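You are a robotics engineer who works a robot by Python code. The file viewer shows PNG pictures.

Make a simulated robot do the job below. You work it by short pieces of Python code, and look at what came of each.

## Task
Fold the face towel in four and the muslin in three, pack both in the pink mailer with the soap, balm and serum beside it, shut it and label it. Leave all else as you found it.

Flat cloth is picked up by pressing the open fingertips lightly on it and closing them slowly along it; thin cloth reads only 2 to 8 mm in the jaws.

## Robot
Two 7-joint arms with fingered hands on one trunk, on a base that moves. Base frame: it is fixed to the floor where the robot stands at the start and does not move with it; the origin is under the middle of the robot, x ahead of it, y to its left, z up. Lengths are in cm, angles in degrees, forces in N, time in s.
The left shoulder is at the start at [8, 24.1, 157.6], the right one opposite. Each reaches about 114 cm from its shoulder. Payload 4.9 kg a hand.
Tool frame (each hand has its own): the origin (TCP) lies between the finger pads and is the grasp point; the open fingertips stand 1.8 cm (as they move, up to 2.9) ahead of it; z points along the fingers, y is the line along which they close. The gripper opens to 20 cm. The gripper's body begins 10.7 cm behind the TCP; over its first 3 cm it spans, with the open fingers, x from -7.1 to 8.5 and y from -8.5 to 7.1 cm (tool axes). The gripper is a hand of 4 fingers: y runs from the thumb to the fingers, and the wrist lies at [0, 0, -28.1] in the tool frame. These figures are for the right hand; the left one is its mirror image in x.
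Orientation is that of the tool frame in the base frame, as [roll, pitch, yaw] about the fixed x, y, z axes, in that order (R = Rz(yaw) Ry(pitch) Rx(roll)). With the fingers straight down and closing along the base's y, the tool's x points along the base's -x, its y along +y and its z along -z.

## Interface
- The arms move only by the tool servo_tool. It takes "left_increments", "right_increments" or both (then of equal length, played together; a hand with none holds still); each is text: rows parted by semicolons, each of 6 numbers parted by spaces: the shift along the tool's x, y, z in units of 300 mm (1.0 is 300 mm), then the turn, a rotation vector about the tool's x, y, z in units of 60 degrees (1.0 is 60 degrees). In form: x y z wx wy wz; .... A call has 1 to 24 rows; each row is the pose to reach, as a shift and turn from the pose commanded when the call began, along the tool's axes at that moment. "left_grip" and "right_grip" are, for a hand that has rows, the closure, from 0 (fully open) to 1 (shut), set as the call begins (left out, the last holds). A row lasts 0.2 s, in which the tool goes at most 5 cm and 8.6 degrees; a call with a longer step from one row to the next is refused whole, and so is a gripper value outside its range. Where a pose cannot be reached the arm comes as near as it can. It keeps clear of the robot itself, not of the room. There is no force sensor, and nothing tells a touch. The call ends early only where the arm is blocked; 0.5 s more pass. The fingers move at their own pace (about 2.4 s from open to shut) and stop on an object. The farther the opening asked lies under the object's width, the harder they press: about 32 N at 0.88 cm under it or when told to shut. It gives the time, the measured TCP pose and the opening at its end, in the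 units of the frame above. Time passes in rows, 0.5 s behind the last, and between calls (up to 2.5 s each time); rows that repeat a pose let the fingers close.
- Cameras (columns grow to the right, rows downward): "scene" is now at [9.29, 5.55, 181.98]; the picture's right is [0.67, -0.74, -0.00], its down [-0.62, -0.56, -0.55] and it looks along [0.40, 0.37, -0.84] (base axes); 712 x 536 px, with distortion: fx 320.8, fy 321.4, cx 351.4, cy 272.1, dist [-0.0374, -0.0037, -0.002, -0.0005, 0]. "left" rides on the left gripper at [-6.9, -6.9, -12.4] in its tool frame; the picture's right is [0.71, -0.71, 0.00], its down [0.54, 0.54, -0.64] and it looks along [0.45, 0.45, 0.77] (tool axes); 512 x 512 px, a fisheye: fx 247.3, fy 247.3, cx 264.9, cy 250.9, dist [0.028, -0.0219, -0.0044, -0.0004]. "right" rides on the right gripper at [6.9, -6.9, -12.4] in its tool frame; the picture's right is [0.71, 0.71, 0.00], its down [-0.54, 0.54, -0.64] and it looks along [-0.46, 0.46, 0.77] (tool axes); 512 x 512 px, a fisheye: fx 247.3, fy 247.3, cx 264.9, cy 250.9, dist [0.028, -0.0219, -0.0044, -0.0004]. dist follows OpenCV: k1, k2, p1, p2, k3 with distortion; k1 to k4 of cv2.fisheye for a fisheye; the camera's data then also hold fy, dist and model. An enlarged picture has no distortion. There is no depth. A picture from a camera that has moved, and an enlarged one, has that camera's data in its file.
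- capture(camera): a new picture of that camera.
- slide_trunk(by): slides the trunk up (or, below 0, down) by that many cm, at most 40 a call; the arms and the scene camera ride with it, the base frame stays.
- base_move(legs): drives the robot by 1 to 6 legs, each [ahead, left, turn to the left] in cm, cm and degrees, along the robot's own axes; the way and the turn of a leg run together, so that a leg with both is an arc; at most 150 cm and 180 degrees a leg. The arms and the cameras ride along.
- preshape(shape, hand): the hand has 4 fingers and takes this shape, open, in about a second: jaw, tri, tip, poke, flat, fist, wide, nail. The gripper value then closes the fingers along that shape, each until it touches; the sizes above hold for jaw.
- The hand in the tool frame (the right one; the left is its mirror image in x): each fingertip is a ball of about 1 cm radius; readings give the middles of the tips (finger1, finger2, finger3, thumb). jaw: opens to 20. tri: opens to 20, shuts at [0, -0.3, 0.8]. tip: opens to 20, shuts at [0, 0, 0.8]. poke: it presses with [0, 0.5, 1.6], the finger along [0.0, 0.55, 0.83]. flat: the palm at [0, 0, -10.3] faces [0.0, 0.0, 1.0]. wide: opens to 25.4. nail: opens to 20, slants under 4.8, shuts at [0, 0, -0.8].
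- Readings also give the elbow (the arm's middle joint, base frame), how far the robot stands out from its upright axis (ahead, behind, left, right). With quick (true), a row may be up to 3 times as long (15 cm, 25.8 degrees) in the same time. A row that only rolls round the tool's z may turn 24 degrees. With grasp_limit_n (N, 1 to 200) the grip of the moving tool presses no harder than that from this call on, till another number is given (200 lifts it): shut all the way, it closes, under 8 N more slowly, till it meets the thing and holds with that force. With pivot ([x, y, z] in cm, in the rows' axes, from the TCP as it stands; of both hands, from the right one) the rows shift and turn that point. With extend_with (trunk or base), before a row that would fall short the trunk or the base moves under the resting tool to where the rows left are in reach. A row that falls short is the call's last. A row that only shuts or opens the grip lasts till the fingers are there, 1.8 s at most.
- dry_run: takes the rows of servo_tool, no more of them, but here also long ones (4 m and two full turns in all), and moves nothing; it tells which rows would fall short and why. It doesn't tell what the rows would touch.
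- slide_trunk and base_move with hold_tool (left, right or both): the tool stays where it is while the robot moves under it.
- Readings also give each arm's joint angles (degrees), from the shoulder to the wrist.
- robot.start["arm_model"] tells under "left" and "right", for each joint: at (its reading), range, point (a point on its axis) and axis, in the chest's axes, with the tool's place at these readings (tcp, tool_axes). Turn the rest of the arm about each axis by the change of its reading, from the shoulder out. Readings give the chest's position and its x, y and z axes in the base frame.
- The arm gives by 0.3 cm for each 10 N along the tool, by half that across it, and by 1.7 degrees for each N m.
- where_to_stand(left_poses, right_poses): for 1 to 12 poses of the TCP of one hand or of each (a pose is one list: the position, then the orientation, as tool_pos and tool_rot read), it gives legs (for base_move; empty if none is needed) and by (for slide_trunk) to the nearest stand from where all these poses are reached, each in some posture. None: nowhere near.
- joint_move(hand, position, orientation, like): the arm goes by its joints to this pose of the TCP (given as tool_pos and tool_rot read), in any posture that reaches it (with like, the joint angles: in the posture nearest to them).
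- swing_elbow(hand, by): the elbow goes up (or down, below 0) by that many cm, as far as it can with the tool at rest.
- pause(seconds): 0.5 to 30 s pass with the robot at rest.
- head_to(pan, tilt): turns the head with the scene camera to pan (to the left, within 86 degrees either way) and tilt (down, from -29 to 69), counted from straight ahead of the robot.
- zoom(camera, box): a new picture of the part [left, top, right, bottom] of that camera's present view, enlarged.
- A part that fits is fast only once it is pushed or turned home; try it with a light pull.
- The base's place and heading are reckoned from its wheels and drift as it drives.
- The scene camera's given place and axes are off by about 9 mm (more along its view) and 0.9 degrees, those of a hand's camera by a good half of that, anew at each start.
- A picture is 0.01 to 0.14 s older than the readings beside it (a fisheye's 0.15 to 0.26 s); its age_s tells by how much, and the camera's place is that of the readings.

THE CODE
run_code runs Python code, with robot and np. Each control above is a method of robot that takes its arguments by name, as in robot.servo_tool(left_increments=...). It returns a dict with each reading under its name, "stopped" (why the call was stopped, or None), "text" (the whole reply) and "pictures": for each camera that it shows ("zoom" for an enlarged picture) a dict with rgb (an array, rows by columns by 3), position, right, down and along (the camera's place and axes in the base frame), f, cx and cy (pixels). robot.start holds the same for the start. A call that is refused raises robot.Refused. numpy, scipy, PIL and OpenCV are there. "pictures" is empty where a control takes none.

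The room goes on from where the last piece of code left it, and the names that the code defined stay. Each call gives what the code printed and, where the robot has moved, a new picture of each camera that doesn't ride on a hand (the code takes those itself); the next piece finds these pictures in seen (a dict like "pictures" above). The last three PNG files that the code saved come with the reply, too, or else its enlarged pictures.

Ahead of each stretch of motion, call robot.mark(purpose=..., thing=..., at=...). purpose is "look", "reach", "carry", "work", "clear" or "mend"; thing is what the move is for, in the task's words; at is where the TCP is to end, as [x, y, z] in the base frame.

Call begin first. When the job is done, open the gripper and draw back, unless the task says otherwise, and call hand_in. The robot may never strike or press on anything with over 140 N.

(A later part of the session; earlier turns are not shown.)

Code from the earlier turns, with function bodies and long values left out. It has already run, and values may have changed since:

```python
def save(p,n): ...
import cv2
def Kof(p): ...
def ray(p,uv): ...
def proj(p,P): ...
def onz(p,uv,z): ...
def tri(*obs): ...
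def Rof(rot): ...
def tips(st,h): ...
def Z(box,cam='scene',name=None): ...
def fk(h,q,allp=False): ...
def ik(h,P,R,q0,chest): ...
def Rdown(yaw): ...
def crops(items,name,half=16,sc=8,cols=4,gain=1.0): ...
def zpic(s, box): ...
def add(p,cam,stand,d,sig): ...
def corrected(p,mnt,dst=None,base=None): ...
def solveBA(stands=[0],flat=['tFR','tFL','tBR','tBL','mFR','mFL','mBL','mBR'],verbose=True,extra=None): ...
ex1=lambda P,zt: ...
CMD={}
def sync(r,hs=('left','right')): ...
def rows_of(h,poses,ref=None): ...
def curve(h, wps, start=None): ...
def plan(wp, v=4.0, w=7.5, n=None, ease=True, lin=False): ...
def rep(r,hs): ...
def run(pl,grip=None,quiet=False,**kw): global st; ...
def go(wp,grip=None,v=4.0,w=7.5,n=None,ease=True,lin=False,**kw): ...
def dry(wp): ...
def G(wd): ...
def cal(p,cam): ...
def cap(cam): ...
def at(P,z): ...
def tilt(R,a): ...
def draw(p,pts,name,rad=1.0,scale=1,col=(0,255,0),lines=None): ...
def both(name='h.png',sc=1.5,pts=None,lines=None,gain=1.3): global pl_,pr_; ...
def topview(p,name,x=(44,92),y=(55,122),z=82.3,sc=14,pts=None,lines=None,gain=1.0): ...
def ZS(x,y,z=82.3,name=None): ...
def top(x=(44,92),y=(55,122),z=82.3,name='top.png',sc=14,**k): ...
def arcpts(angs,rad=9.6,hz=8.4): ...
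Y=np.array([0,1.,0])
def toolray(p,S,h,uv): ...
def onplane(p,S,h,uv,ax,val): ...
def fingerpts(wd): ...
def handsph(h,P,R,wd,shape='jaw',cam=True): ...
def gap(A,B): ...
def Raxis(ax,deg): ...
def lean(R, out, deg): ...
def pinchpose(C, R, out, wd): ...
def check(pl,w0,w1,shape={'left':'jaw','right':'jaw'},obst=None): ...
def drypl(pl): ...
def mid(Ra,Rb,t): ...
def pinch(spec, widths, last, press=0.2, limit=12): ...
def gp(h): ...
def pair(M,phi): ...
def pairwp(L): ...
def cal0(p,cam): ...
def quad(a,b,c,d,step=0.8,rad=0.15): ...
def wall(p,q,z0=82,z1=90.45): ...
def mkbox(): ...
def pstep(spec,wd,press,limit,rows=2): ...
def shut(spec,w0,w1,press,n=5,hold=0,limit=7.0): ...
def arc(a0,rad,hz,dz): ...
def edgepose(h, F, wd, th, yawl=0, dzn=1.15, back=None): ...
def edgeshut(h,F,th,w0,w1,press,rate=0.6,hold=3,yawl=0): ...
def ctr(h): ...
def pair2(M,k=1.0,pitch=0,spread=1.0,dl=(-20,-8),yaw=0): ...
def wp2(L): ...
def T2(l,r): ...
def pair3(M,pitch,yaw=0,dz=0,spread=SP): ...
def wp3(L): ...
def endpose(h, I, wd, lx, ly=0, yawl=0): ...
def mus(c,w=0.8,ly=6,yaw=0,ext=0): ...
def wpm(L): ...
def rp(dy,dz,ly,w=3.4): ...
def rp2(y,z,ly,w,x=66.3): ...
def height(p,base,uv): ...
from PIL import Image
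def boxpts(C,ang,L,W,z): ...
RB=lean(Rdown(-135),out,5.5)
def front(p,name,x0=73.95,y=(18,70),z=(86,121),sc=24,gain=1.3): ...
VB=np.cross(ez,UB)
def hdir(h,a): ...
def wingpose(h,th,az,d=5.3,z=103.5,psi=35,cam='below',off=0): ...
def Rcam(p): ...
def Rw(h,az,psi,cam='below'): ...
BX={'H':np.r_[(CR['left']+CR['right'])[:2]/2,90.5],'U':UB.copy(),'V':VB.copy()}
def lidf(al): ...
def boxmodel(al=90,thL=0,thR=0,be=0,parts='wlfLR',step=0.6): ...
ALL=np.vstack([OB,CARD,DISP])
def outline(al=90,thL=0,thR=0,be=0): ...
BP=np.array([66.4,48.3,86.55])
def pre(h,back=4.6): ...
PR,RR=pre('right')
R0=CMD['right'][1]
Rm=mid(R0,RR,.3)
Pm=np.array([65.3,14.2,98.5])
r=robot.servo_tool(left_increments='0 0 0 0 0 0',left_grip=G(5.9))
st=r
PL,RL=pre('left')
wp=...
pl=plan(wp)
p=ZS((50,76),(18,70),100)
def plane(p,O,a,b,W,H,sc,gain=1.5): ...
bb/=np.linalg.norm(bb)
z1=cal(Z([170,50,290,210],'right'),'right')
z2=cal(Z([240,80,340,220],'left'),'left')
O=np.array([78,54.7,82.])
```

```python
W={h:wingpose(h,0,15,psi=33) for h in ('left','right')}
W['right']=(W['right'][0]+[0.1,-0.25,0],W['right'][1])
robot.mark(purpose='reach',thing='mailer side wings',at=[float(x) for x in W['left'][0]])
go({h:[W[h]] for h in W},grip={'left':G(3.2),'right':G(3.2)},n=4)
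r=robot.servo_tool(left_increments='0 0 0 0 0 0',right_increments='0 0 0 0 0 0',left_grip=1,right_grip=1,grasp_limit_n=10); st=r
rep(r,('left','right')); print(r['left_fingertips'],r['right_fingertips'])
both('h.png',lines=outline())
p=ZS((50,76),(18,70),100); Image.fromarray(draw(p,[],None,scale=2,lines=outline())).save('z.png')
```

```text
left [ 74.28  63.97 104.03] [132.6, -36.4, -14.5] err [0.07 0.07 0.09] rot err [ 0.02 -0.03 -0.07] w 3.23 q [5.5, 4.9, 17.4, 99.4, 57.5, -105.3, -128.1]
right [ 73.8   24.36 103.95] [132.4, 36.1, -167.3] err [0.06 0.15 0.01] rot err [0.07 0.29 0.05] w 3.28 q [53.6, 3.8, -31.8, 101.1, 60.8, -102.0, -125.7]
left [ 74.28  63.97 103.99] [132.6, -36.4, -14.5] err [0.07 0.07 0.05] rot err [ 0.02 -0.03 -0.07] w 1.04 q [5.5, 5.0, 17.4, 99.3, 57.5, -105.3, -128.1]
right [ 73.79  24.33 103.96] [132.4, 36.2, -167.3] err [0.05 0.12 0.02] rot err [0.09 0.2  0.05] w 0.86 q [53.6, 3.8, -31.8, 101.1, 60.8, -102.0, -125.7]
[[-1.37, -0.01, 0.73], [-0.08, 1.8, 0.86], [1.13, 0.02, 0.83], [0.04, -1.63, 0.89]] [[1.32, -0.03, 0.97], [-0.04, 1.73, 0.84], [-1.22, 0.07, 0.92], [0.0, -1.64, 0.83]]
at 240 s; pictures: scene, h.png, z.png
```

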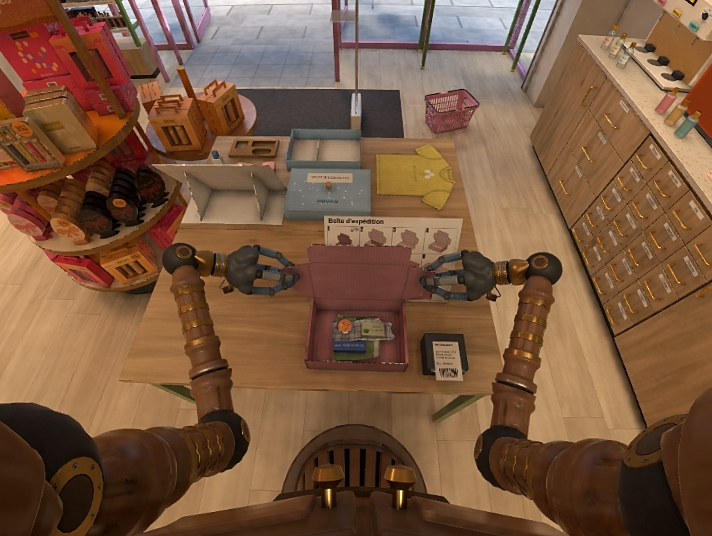

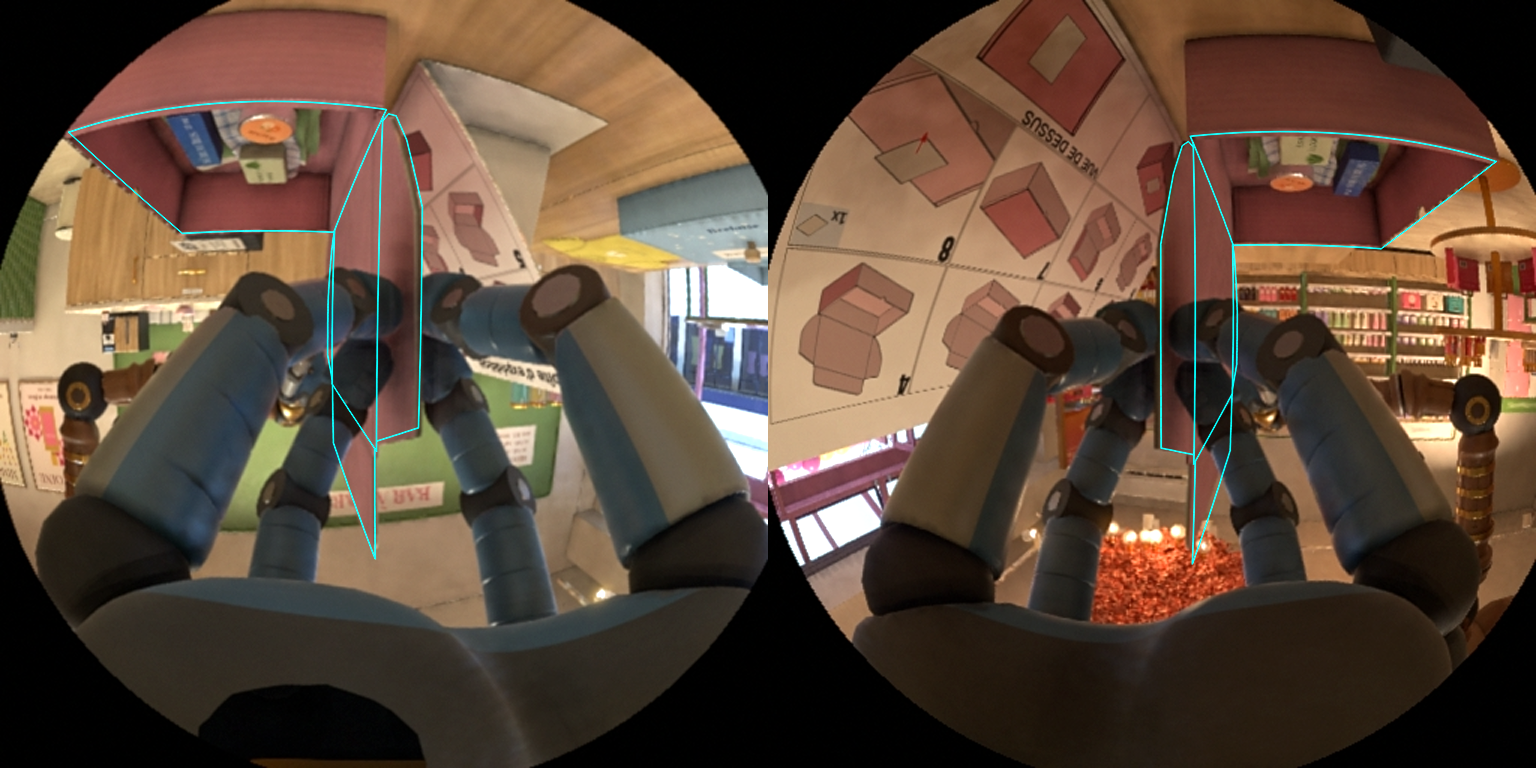

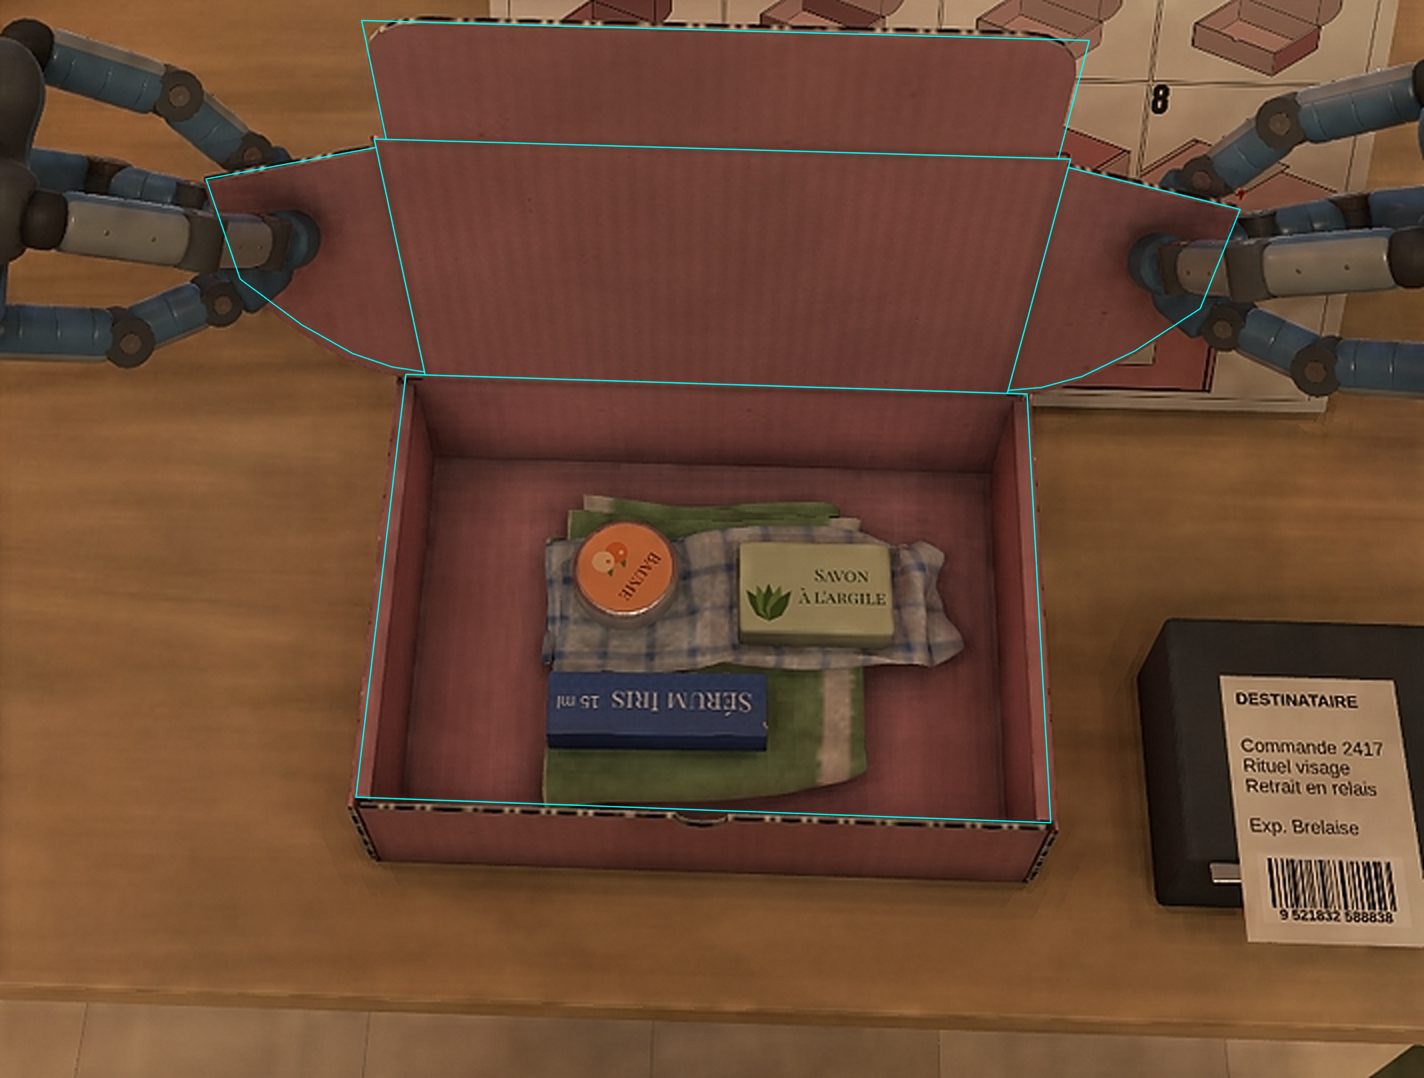

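```python
CR={'left':np.array([74.25,58.12,0]),'right':np.array([73.85,30.35,0])}
DD={}
for h in CR:
    M=tips(st,h).mean(0); DD[h]=(M-CR[h])@hdir(h,0); print(h,M,DD[h],(M-CR[h])@VB)
def wp_(h,th,az): 
    P,R=wingpose(h,th,az,d=DD[h],psi=33); return (P+(np.array([-0.05,-0.12,0]) if h=='right' else np.array([-0.07,-0.07,0])),R)
pl=plan({h:[wp_(h,t,t+15) for t in (5,12,20,30,40,50)] for h in CR},w=6.5)
drypl(plan({h:[wp_(h,t,min(t+15,60+0.3*t)) for t in (5,12,20,30,40,50,60,70,80,90,100)] for h in CR}))
robot.mark(purpose='work',thing='mailer side wings',at=[float(x) for x in wp_('left',100,90)[0]])
run(pl); print(st['left_fingertips'],st['right_fingertips'])
both('h.png',lines=outline(90,50,50))
p=ZS((50,76),(18,70),100); Image.fromarray(draw(p,[],None,scale=2,lines=outline(90,50,50))).save('z.png')
```

```text
left [ 74.37  63.29 103.52] 5.167768788430713 -0.043060463428988206
right [ 73.96  25.06 103.49] 5.28316456467575 -0.18754411130286755
every row is in reach
left [ 69.8   61.81 103.86] [132.7, -36.5, 35.0] err [ 0.13  0.09 -0.08] rot err [ 0.16 -0.04 -0.51] w 1.04 q [6.7, -25.4, 0.7, 126.4, 35.4, -54.6, -87.4]
right [ 68.95  26.72 103.92] [132.8, 36.3, 143.2] err [-0.14  0.1  -0.02] rot err [-0.11  0.17  0.32] w 0.89 q [73.1, -39.8, -34.3, 127.7, 33.5, -75.5, -121.7]
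[[-1.12, 0.07, 0.82], [-0.11, 1.43, 0.53], [0.97, 0.02, 0.82], [-0.09, -1.41, 0.78]] [[1.1, 0.02, 0.82], [0.19, 1.31, 0.57], [-0.94, -0.02, 0.81], [0.02, -1.42, 0.82]]
at 242 s; pictures: scene, h.png, z.png
```

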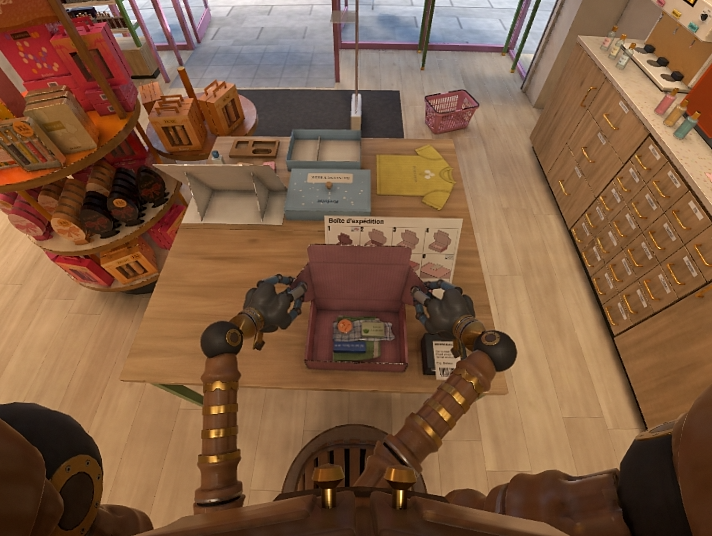

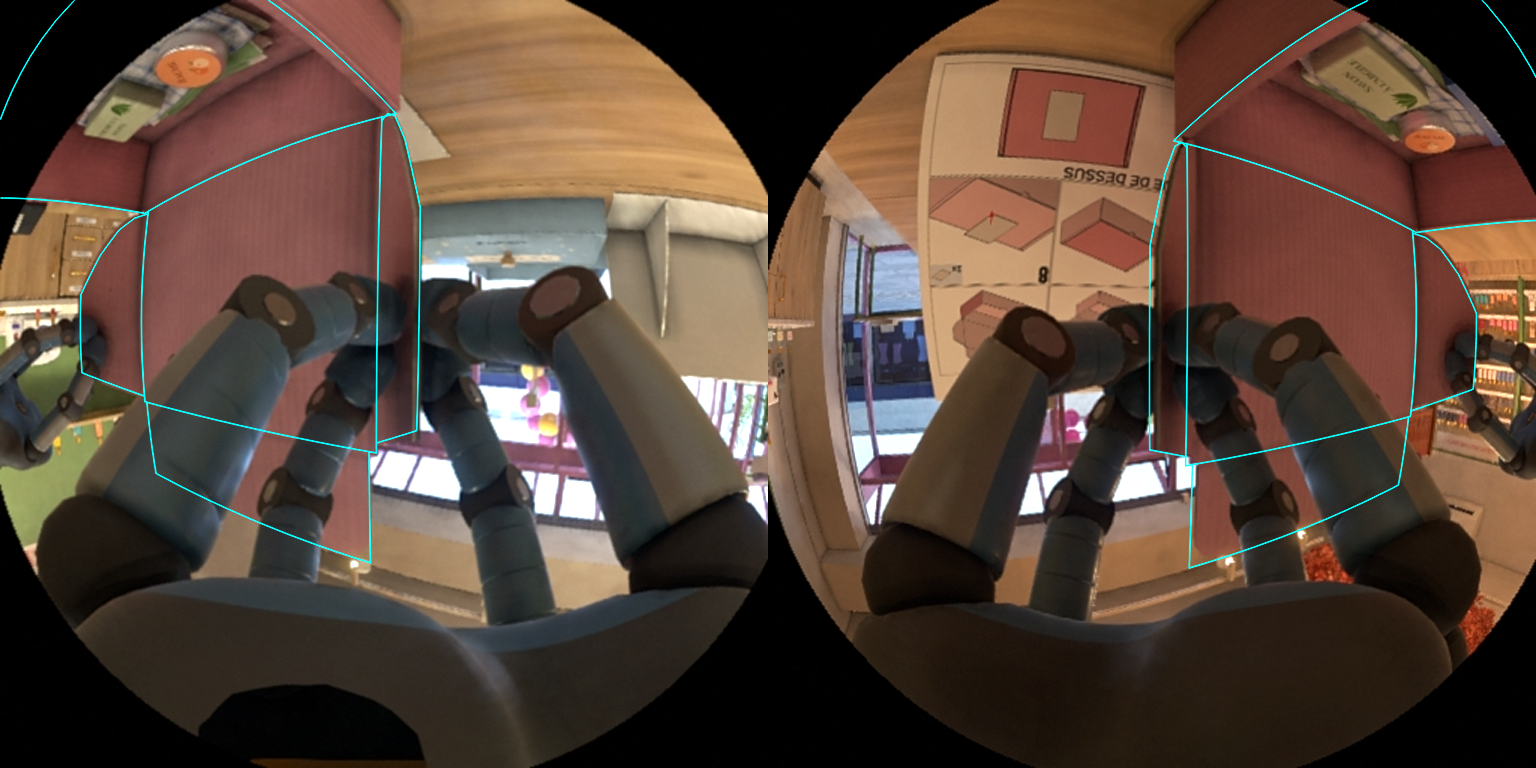

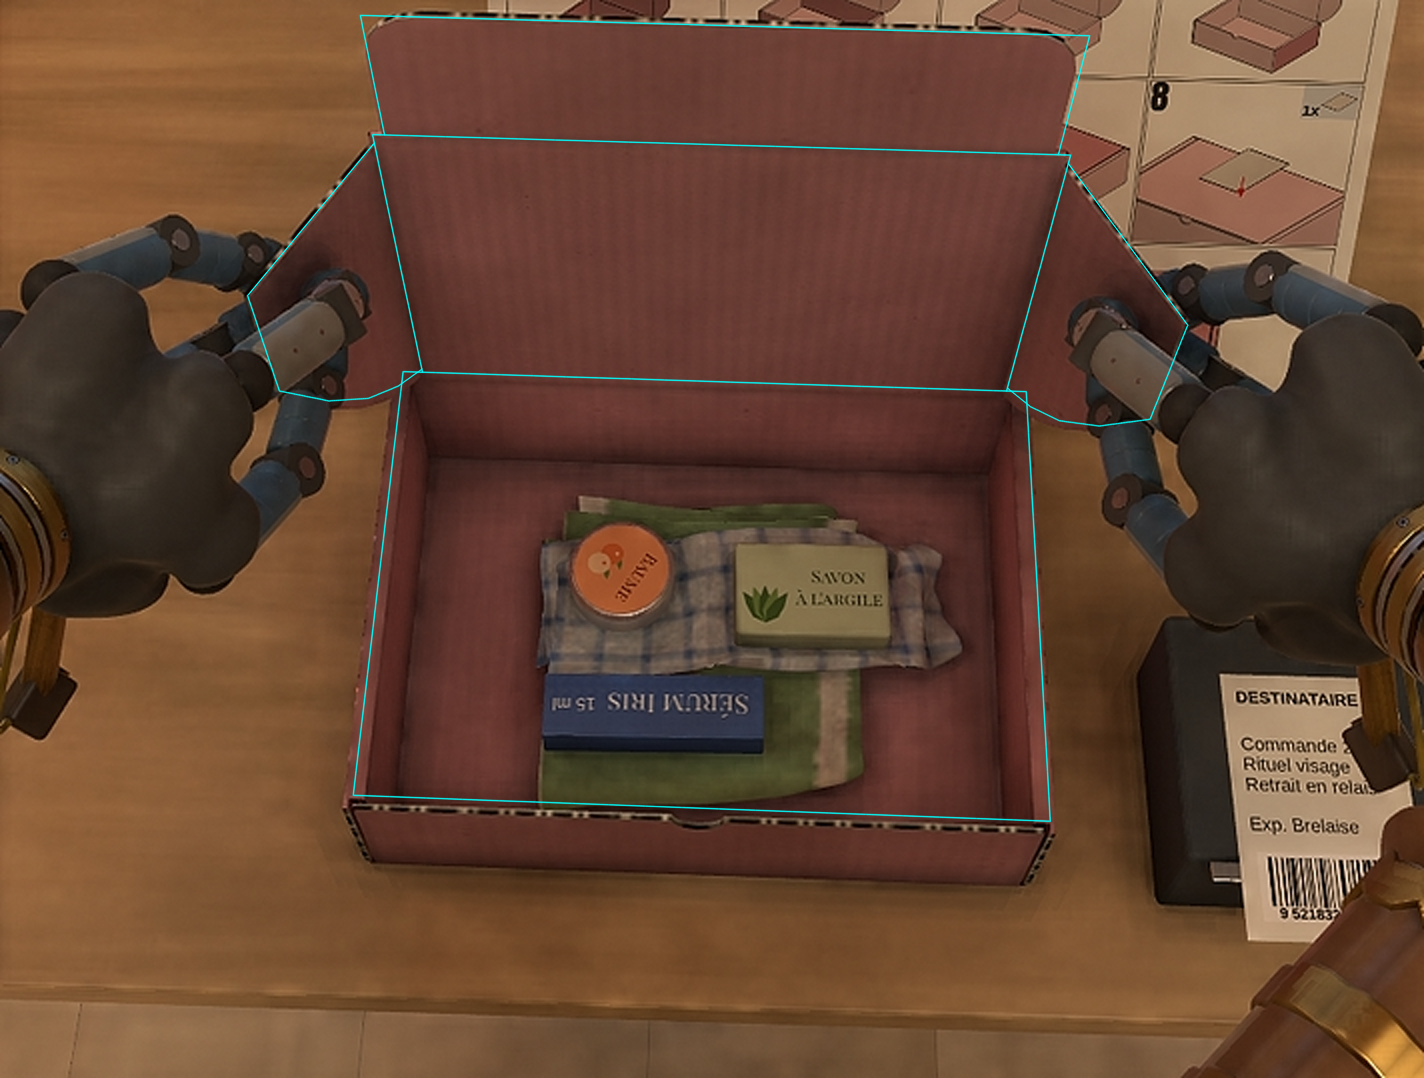

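```python
seq=[(60,72),(72,79),(85,86),(98,92),(112,96)]
pl=plan({h:[wp_(h,t,a) for t,a in seq] for h in CR},w=6.5)
check(pl,{'left':1,'right':1},{'left':1,'right':1},obst=boxmodel(parts='wlf'))
print(gap(handsph('left',*pl['left'][-1],7),handsph('right',*pl['right'][-1],7)),gap(handsph('left',*pl['left'][-1],7),boxmodel(parts='wlf')))
r=robot.dry_run(**{h+'_increments':rows_of(h,x) for h,x in pl.items()}); print(r['text'][:200],st['right_elbow'],st['left_elbow'])
if 'every row is in reach' in r['text']:
    run(pl); print(st['left_fingertips'],st['right_fingertips'],st['right_elbow'],st['left_elbow'])
    both('h0.png',lines=outline(90,112,112))
    r=robot.servo_tool(left_increments='0 0 0 0 0 0',right_increments='0 0 0 0 0 0',left_grip=G(7),right_grip=G(7)); st=r
    both('h.png',lines=outline(90,90,90))
    p=ZS((50,76),(18,70),100); Image.fromarray(draw(p,[],None,scale=2,lines=outline(90,90,90))).save('z.png')
```

```text
rows 6 hand gap min 9.5 at 5 lowest 100.7 obst 2.9 at 5
8.809046833280732 1.5571321344170128
right hand would fall short: row 5, 6 (row 5: the arm would meet the other arm; short by 0.4 cm and 2.0 degrees; the last pose is in reach with the trunk moved by -5.0 cm; with extend_with the robot l [17.72, 46.1, 120.94] [7.41, 66.65, 115.66]
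at 242 s; pictures: scene
```

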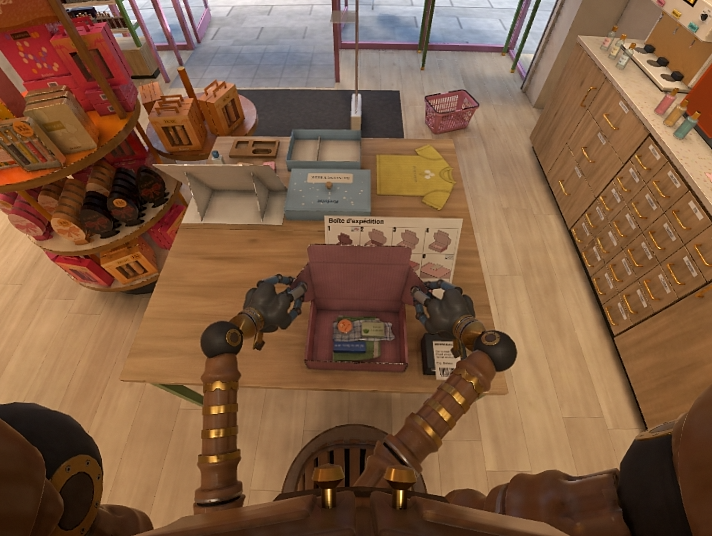

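```python
r=robot.swing_elbow(hand='right',by=-6); st=r; rep(r,('left','right')); print(r['right_elbow'],r['text'][:200])
pl=plan({h:[wp_(h,t,a) for t,a in seq] for h in CR},w=5.5)
r=robot.dry_run(**{h+'_increments':rows_of(h,x) for h,x in pl.items()}); print(r['text'][:300])
```

```text
left [ 69.8   61.83 103.85] [132.5, -36.4, 35.0] err [ 0.13  0.11 -0.09] rot err [-0.03 -0.05 -0.63] w 1.03 q [6.7, -25.4, 0.8, 126.4, 35.5, -54.5, -87.5]
right [ 68.94  26.72 103.92] [132.8, 36.3, 143.2] err [-0.15  0.1  -0.02] rot err [-0.11  0.17  0.32] w 0.82 q [73.1, -39.8, -34.3, 127.7, 33.5, -75.5, -121.7]
[17.72, 46.1, 120.94] clock: 242.7
left_tool_pos: [69.8, 61.83, 103.85]
left_tool_rot: [132.5, -36.4, 35.0]
left_width: 1.03
left_shape: jaw
left_fingertips: [[-1.12, 0.07, 0.82], [-0.11, 1.43, 0.53], [1.03, -0.13, 0.79], 
every row is in reach
left fingertips at the last pose, as now bent (base frame): [[69.1, 55.4, 102.9], [69.8, 55.2, 104.4], [69.7, 57.1, 104.1], [68.7, 57.2, 102.7]]
right fingertips at the last pose, as now bent (base frame): [[68.6, 33.3, 102.8], [69.4, 33.5, 104.2], [69.1, 31.6, 104.0], [68.2, 3
at 243 s; pictures: scene
```

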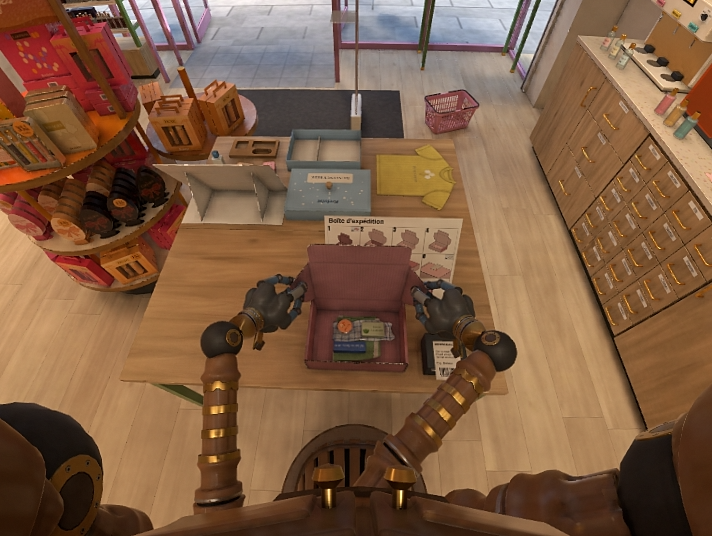

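```python
print(st['text']); print(r['text'])
ch=np.array(st['chest position'])
for h in ('left','right'):
    _,_,pts=fk(h,np.array(st[h+'_joint angles']),True); print(h,np.round(pts+ch,1))
```

```text
clock: 242.7
left_tool_pos: [69.8, 61.83, 103.85]
left_tool_rot: [132.5, -36.4, 35.0]
left_width: 1.03
left_shape: jaw
left_fingertips: [[-1.12, 0.07, 0.82], [-0.11, 1.43, 0.53], [1.03, -0.13, 0.79], [-0.09, -1.41, 0.78]]
left_joint angles: [6.7, -25.4, 0.8, 126.4, 35.5, -54.5, -87.5]
left_elbow: [7.41, 66.65, 115.66]
right_tool_pos: [68.94, 26.72, 103.92]
right_tool_rot: [132.8, 36.3, 143.2]
right_width: 0.82
right_shape: jaw
right_fingertips: [[1.1, 0.02, 0.82], [0.29, 1.46, 0.71], [-0.94, -0.02, 0.81], [0.02, -1.42, 0.82]]
right_joint angles: [73.1, -39.8, -34.3, 127.7, 33.5, -75.5, -121.7]
right_elbow: [17.72, 46.1, 120.94]
right hand out of reach, approached as far as the arm can: row 1
trunk travel left (down, up): [-59.4, 24.6]
robot x, y, heading: [14.94, 44.27, 0.4]
stands out: [57.4, 30.0, 34.0, 34.5]
chest position: [15.18, 44.52, 157.59]
chest axes: [[1.0, 0.0054, -0.0012], [-0.0054, 1.0, -0.0008], [0.0012, 0.0008, 1.0]]
head pan, tilt: [0.1, 58.0]
every row is in reach
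left fingertips at the last pose, as now bent (base frame): [[69.1, 55.4, 102.9], [69.8, 55.2, 104.4], [69.7, 57.1, 104.1], [68.7, 57.2, 102.7]]
right fingertips at the last pose, as now bent (base frame): [[68.6, 33.3, 102.8], [69.4, 33.5, 104.2], [69.1, 31.6, 104.0], [68.2, 31.5, 102.6]]
left [[ 22.7  68.3 168.7]
 [ 22.7  68.3 157.7]
 [ 17.   67.7 145.5]
 [  7.5  66.7 115.4]
 [ 21.1  68.5 113.9]
 [ 48.4  72.  119.4]
 [ 53.7  69.4 115.6]]
right [[ 22.7  20.1 168.6]
 [ 22.7  20.2 157.6]
 [ 20.2  28.4 147.3]
 [ 17.5  45.8 121.1]
 [ 27.8  37.1 117.9]
 [ 47.   16.7 119.4]
 [ 52.4  19.1 115.6]]
at 243 s; pictures: none, as the robot has not moved
```

```python
seq=[(60,72),(72,78),(85,84),(98,89),(112,93)]
pl=plan({h:[wp_(h,t,a) for t,a in seq] for h in CR},n=7)
r=robot.dry_run(**{h+'_increments':rows_of(h,x) for h,x in pl.items()}); print(r['text'][:200])
if 'every row is in reach' in r['text']:
    robot.mark(purpose='work',thing='mailer side wings',at=[float(x) for x in pl['left'][-1][0]])
    run(pl); print(st['left_fingertips'],st['right_fingertips'],st['right_elbow'],st['left_elbow'])
    both('h0.png',lines=outline(90,112,112))
    r=robot.servo_tool(left_increments='0 0 0 0 0 0',right_increments='0 0 0 0 0 0',left_grip=G(7),right_grip=G(7)); st=r
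    both('h.png',lines=outline(90,90,90))
    p=ZS((50,76),(18,70),100); Image.fromarray(draw(p,[],None,scale=2,lines=outline(90,90,90))).save('z.png')
```

```text
right hand would fall short: row 6 (row 6: the arm would meet the other arm; short by 0.3 cm and 1.0 degrees; another posture of the arm reaches the last pose; with extend_with the robot looks for a p
at 243 s; pictures: scene
```

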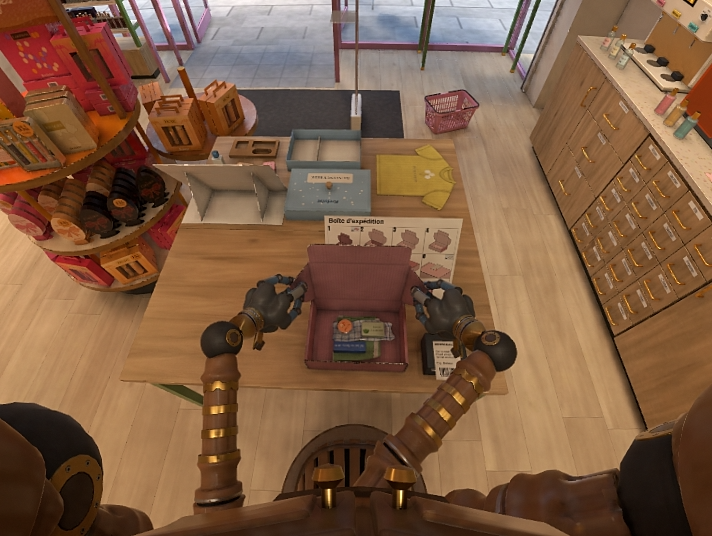

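```python
robot.mark(purpose='work',thing='mailer side wings',at=[float(x) for x in CMD['left'][0]])
r=robot.base_move(legs=[[-15,0,0]],hold_tool='both'); st=r; rep(r,('left','right')); print(r['text'])
both('h.png',lines=outline(90,50,50))
p=ZS((50,76),(18,70),100); Image.fromarray(draw(p,[],None,scale=2,lines=outline(90,50,50))).save('z.png')
```

```text
left [ 69.66  62.06 104.06] [132.6, -36.3, 35.3] err [-0.01  0.34  0.12] rot err [-0.02  0.08 -0.27] w 0.96 q [6.4, -5.8, -1.3, 110.6, 31.7, -56.4, -82.5]
right [ 69.27  27.13 104.01] [132.9, 36.3, 143.3] err [0.18 0.51 0.07] rot err [-0.17  0.22  0.36] w 0.94 q [87.5, -23.9, -62.7, 112.3, 26.5, -67.8, -105.7]
clock: 246.9
left_tool_pos: [69.66, 62.06, 104.06]
left_tool_rot: [132.6, -36.3, 35.3]
left_width: 0.96
left_shape: jaw
left_fingertips: [[-1.12, 0.07, 0.82], [-0.11, 1.43, 0.53], [1.15, 0.06, 0.83], [-0.09, -1.41, 0.78]]
left_joint angles: [6.4, -5.8, -1.3, 110.6, 31.7, -56.4, -82.5]
left_elbow: [7.36, 68.45, 113.05]
right_tool_pos: [69.27, 27.13, 104.01]
right_tool_rot: [132.9, 36.3, 143.3]
right_width: 0.94
right_shape: jaw
right_fingertips: [[1.1, 0.02, 0.82], [0.26, 1.32, 0.63], [-1.11, -0.08, 0.66], [0.02, -1.42, 0.82]]
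right_joint angles: [87.5, -23.9, -62.7, 112.3, 26.5, -67.8, -105.7]
right_elbow: [11.25, 36.78, 116.19]
trunk travel left (down, up): [-59.4, 24.6]
robot x, y, heading: [0.21, 44.12, 0.2]
stands out: [72.4, 30.0, 33.8, 34.1]
chest position: [0.62, 44.53, 157.59]
chest axes: [[1.0, 0.0077, -0.0027], [-0.0077, 1.0, -0.0005], [0.0027, 0.0005, 1.0]]
head pan, tilt: [0.1, 58.0]
at 247 s; pictures: scene, h.png, z.png
```

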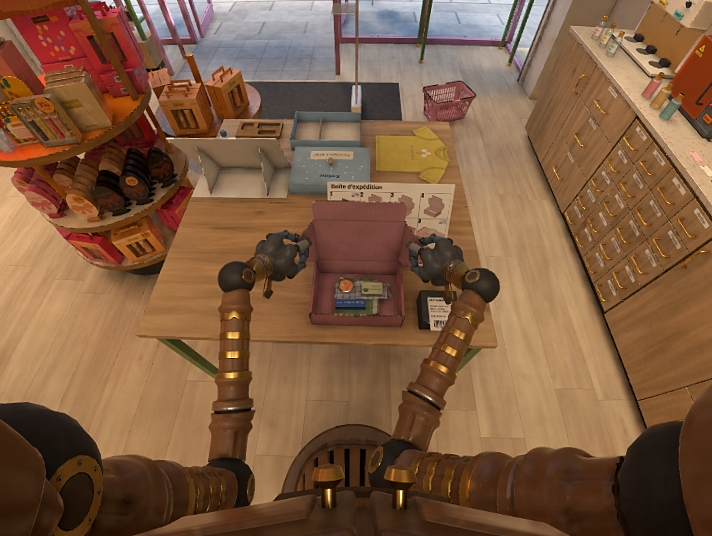

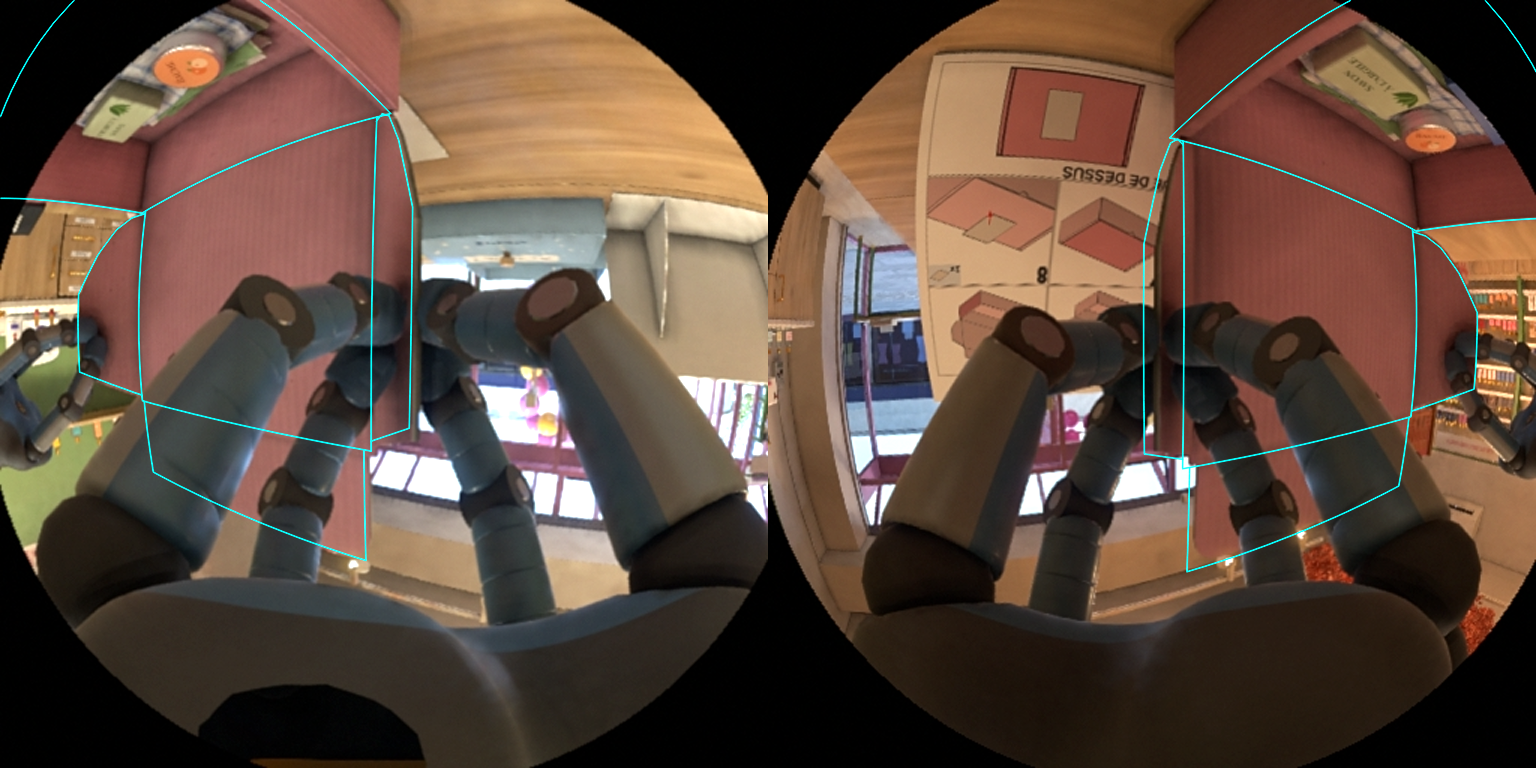

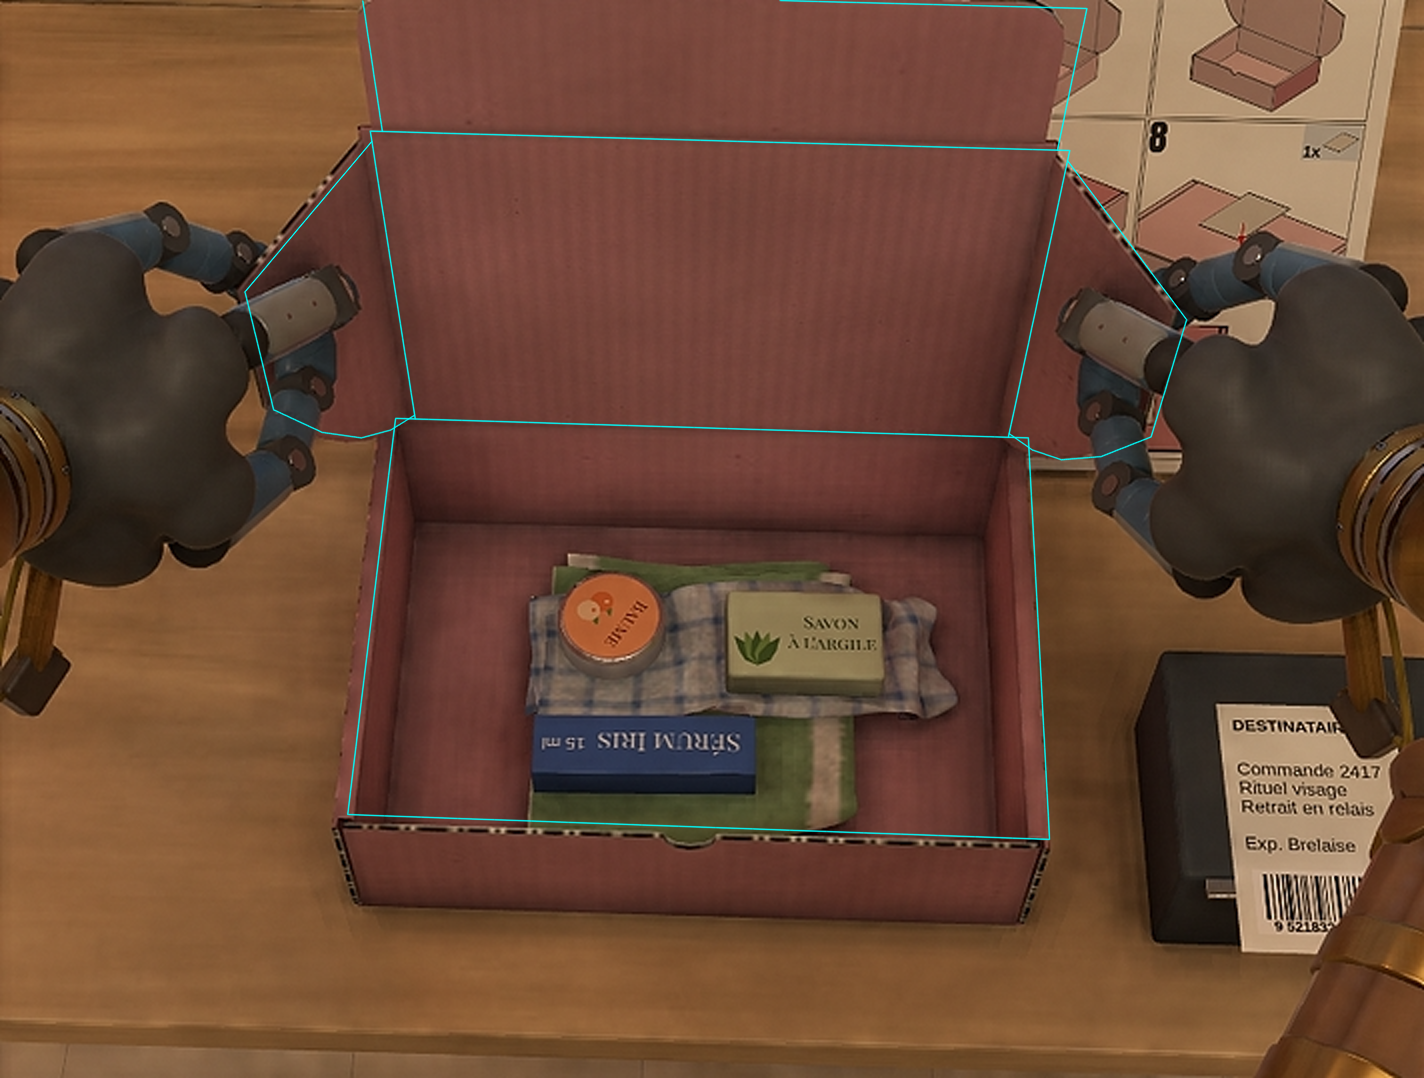

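```python
sync(st)
for h in CR:
    M=tips(st,h).mean(0); Cn=M-DD[h]*hdir(h,50); print(h,M,Cn,CR[h])
CR={'left':np.array([74.2,58.45,0]),'right':np.array([74.05,30.8,0])}
def wp_(h,th,az): return wingpose(h,th,az,d=DD[h],z=103.6,psi=33)
for h in CR: print(wp_(h,50,65)[0]-CMD[h][0])
BX['H']=np.r_[(CR['left']+CR['right'])[:2]/2,90.55]
seq=[(60,72),(72,79),(85,86),(98,92),(112,96)]
pl=plan({h:[wp_(h,t,a) for t,a in seq] for h in CR},n=7)
r=robot.dry_run(**{h+'_increments':rows_of(h,x) for h,x in pl.items()}); print(r['text'][:600])
```

```text
left [ 70.19  61.74 103.65] [ 74.1   58.36 103.65] [74.25 58.12  0.  ]
right [ 69.78  27.38 103.54] [ 73.88  30.72 103.54] [73.85 30.35  0.  ]
[ 0.03  0.06 -0.02]
[0.07 0.06 0.03]
every row is in reach
left fingertips at the last pose, as now bent (base frame): [[69.1, 55.7, 102.8], [69.9, 55.6, 104.3], [69.8, 57.4, 104.1], [68.7, 57.5, 102.7]]
right fingertips at the last pose, as now bent (base frame): [[68.7, 33.7, 102.9], [69.5, 33.9, 104.3], [69.3, 32.0, 104.2], [68.4, 31.9, 102.7]]
at 247 s; pictures: scene
```

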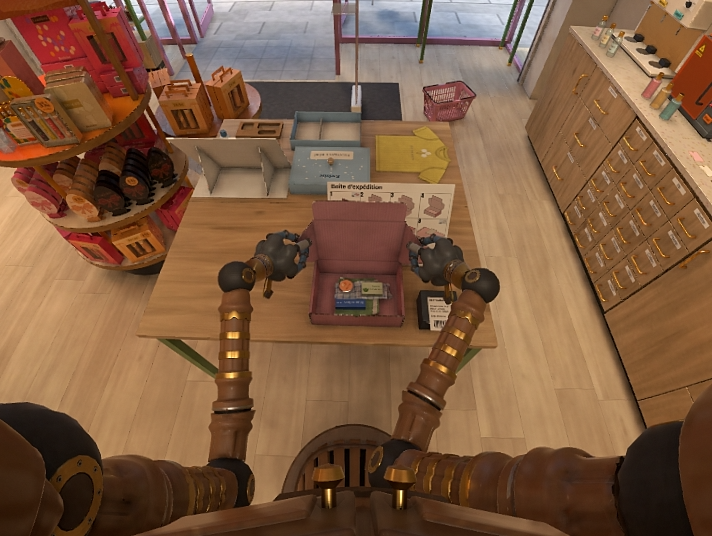

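```python
r=robot.swing_elbow(hand='right',by=-3.2); st=r; rep(r,('right',)); print(r['right_elbow'])
r=robot.dry_run(**{h+'_increments':rows_of(h,x) for h,x in pl.items()}); print(r['text'][:200])
if 'every row is in reach' in r['text']:
    robot.mark(purpose='work',thing='mailer side wings',at=[float(x) for x in pl['left'][-1][0]])
    run(pl); print(st['left_fingertips'],st['right_fingertips'],st['right_elbow'],st['left_elbow'])
    both('h0.png',lines=outline(90,112,112))
    r=robot.servo_tool(left_increments='0 0 0 0 0 0',right_increments='0 0 0 0 0 0',left_grip=G(7),right_grip=G(7)); st=r
    both('h.png',lines=outline(90,90,90))
    p=ZS((50,76),(18,70),100); Image.fromarray(draw(p,[],None,scale=2,lines=outline(90,90,90))).save('z.png')
```

```text
right [ 69.25  27.11 104.01] [132.8, 36.3, 143.7] err [-0.02 -0.02  0.  ] rot err [ 0.06 -0.05  0.46] w 0.97 q [59.7, -11.4, -47.0, 112.3, 29.3, -60.8, -90.4]
[7.81, 27.23, 113.16]
every row is in reach
left fingertips at the last pose, as now bent (base frame): [[69.1, 55.7, 102.8], [69.9, 55.6, 104.3], [69.8, 57.4, 104.1], [68.7, 57.5, 102.7]]
right fingertips at the last pose
left [ 69.01  56.96 103.86] [132.4, -36.6, 67.0] err [ 0.3   0.44 -0.18] rot err [ 0.16 -0.21  0.31] w 0.98 q [4.0, -7.4, -22.6, 111.4, -27.5, -52.1, -16.7]
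right [ 68.39  32.68 104.01] [132.5, 36.3, 111.3] err [-0.12 -0.25 -0.03] rot err [ 0.09 -0.02 -0.4 ] w 0.87 q [73.2, -36.1, -63.5, 112.0, -18.6, -37.2, -60.7]
[[-1.05, 0.2, 0.73], [0.18, 1.36, 0.62], [1.21, -0.21, 0.73], [0.08, -1.31, 0.61]] [[1.14, 0.11, 0.82], [-0.24, 1.3, 0.62], [-1.09, -0.27, 0.74], [-0.05, -1.28, 0.65]] [4.3, 45.19, 120.64] [5.97, 66.9, 112.81]
at 254 s; pictures: scene, h0.png, h.png, z.png
```

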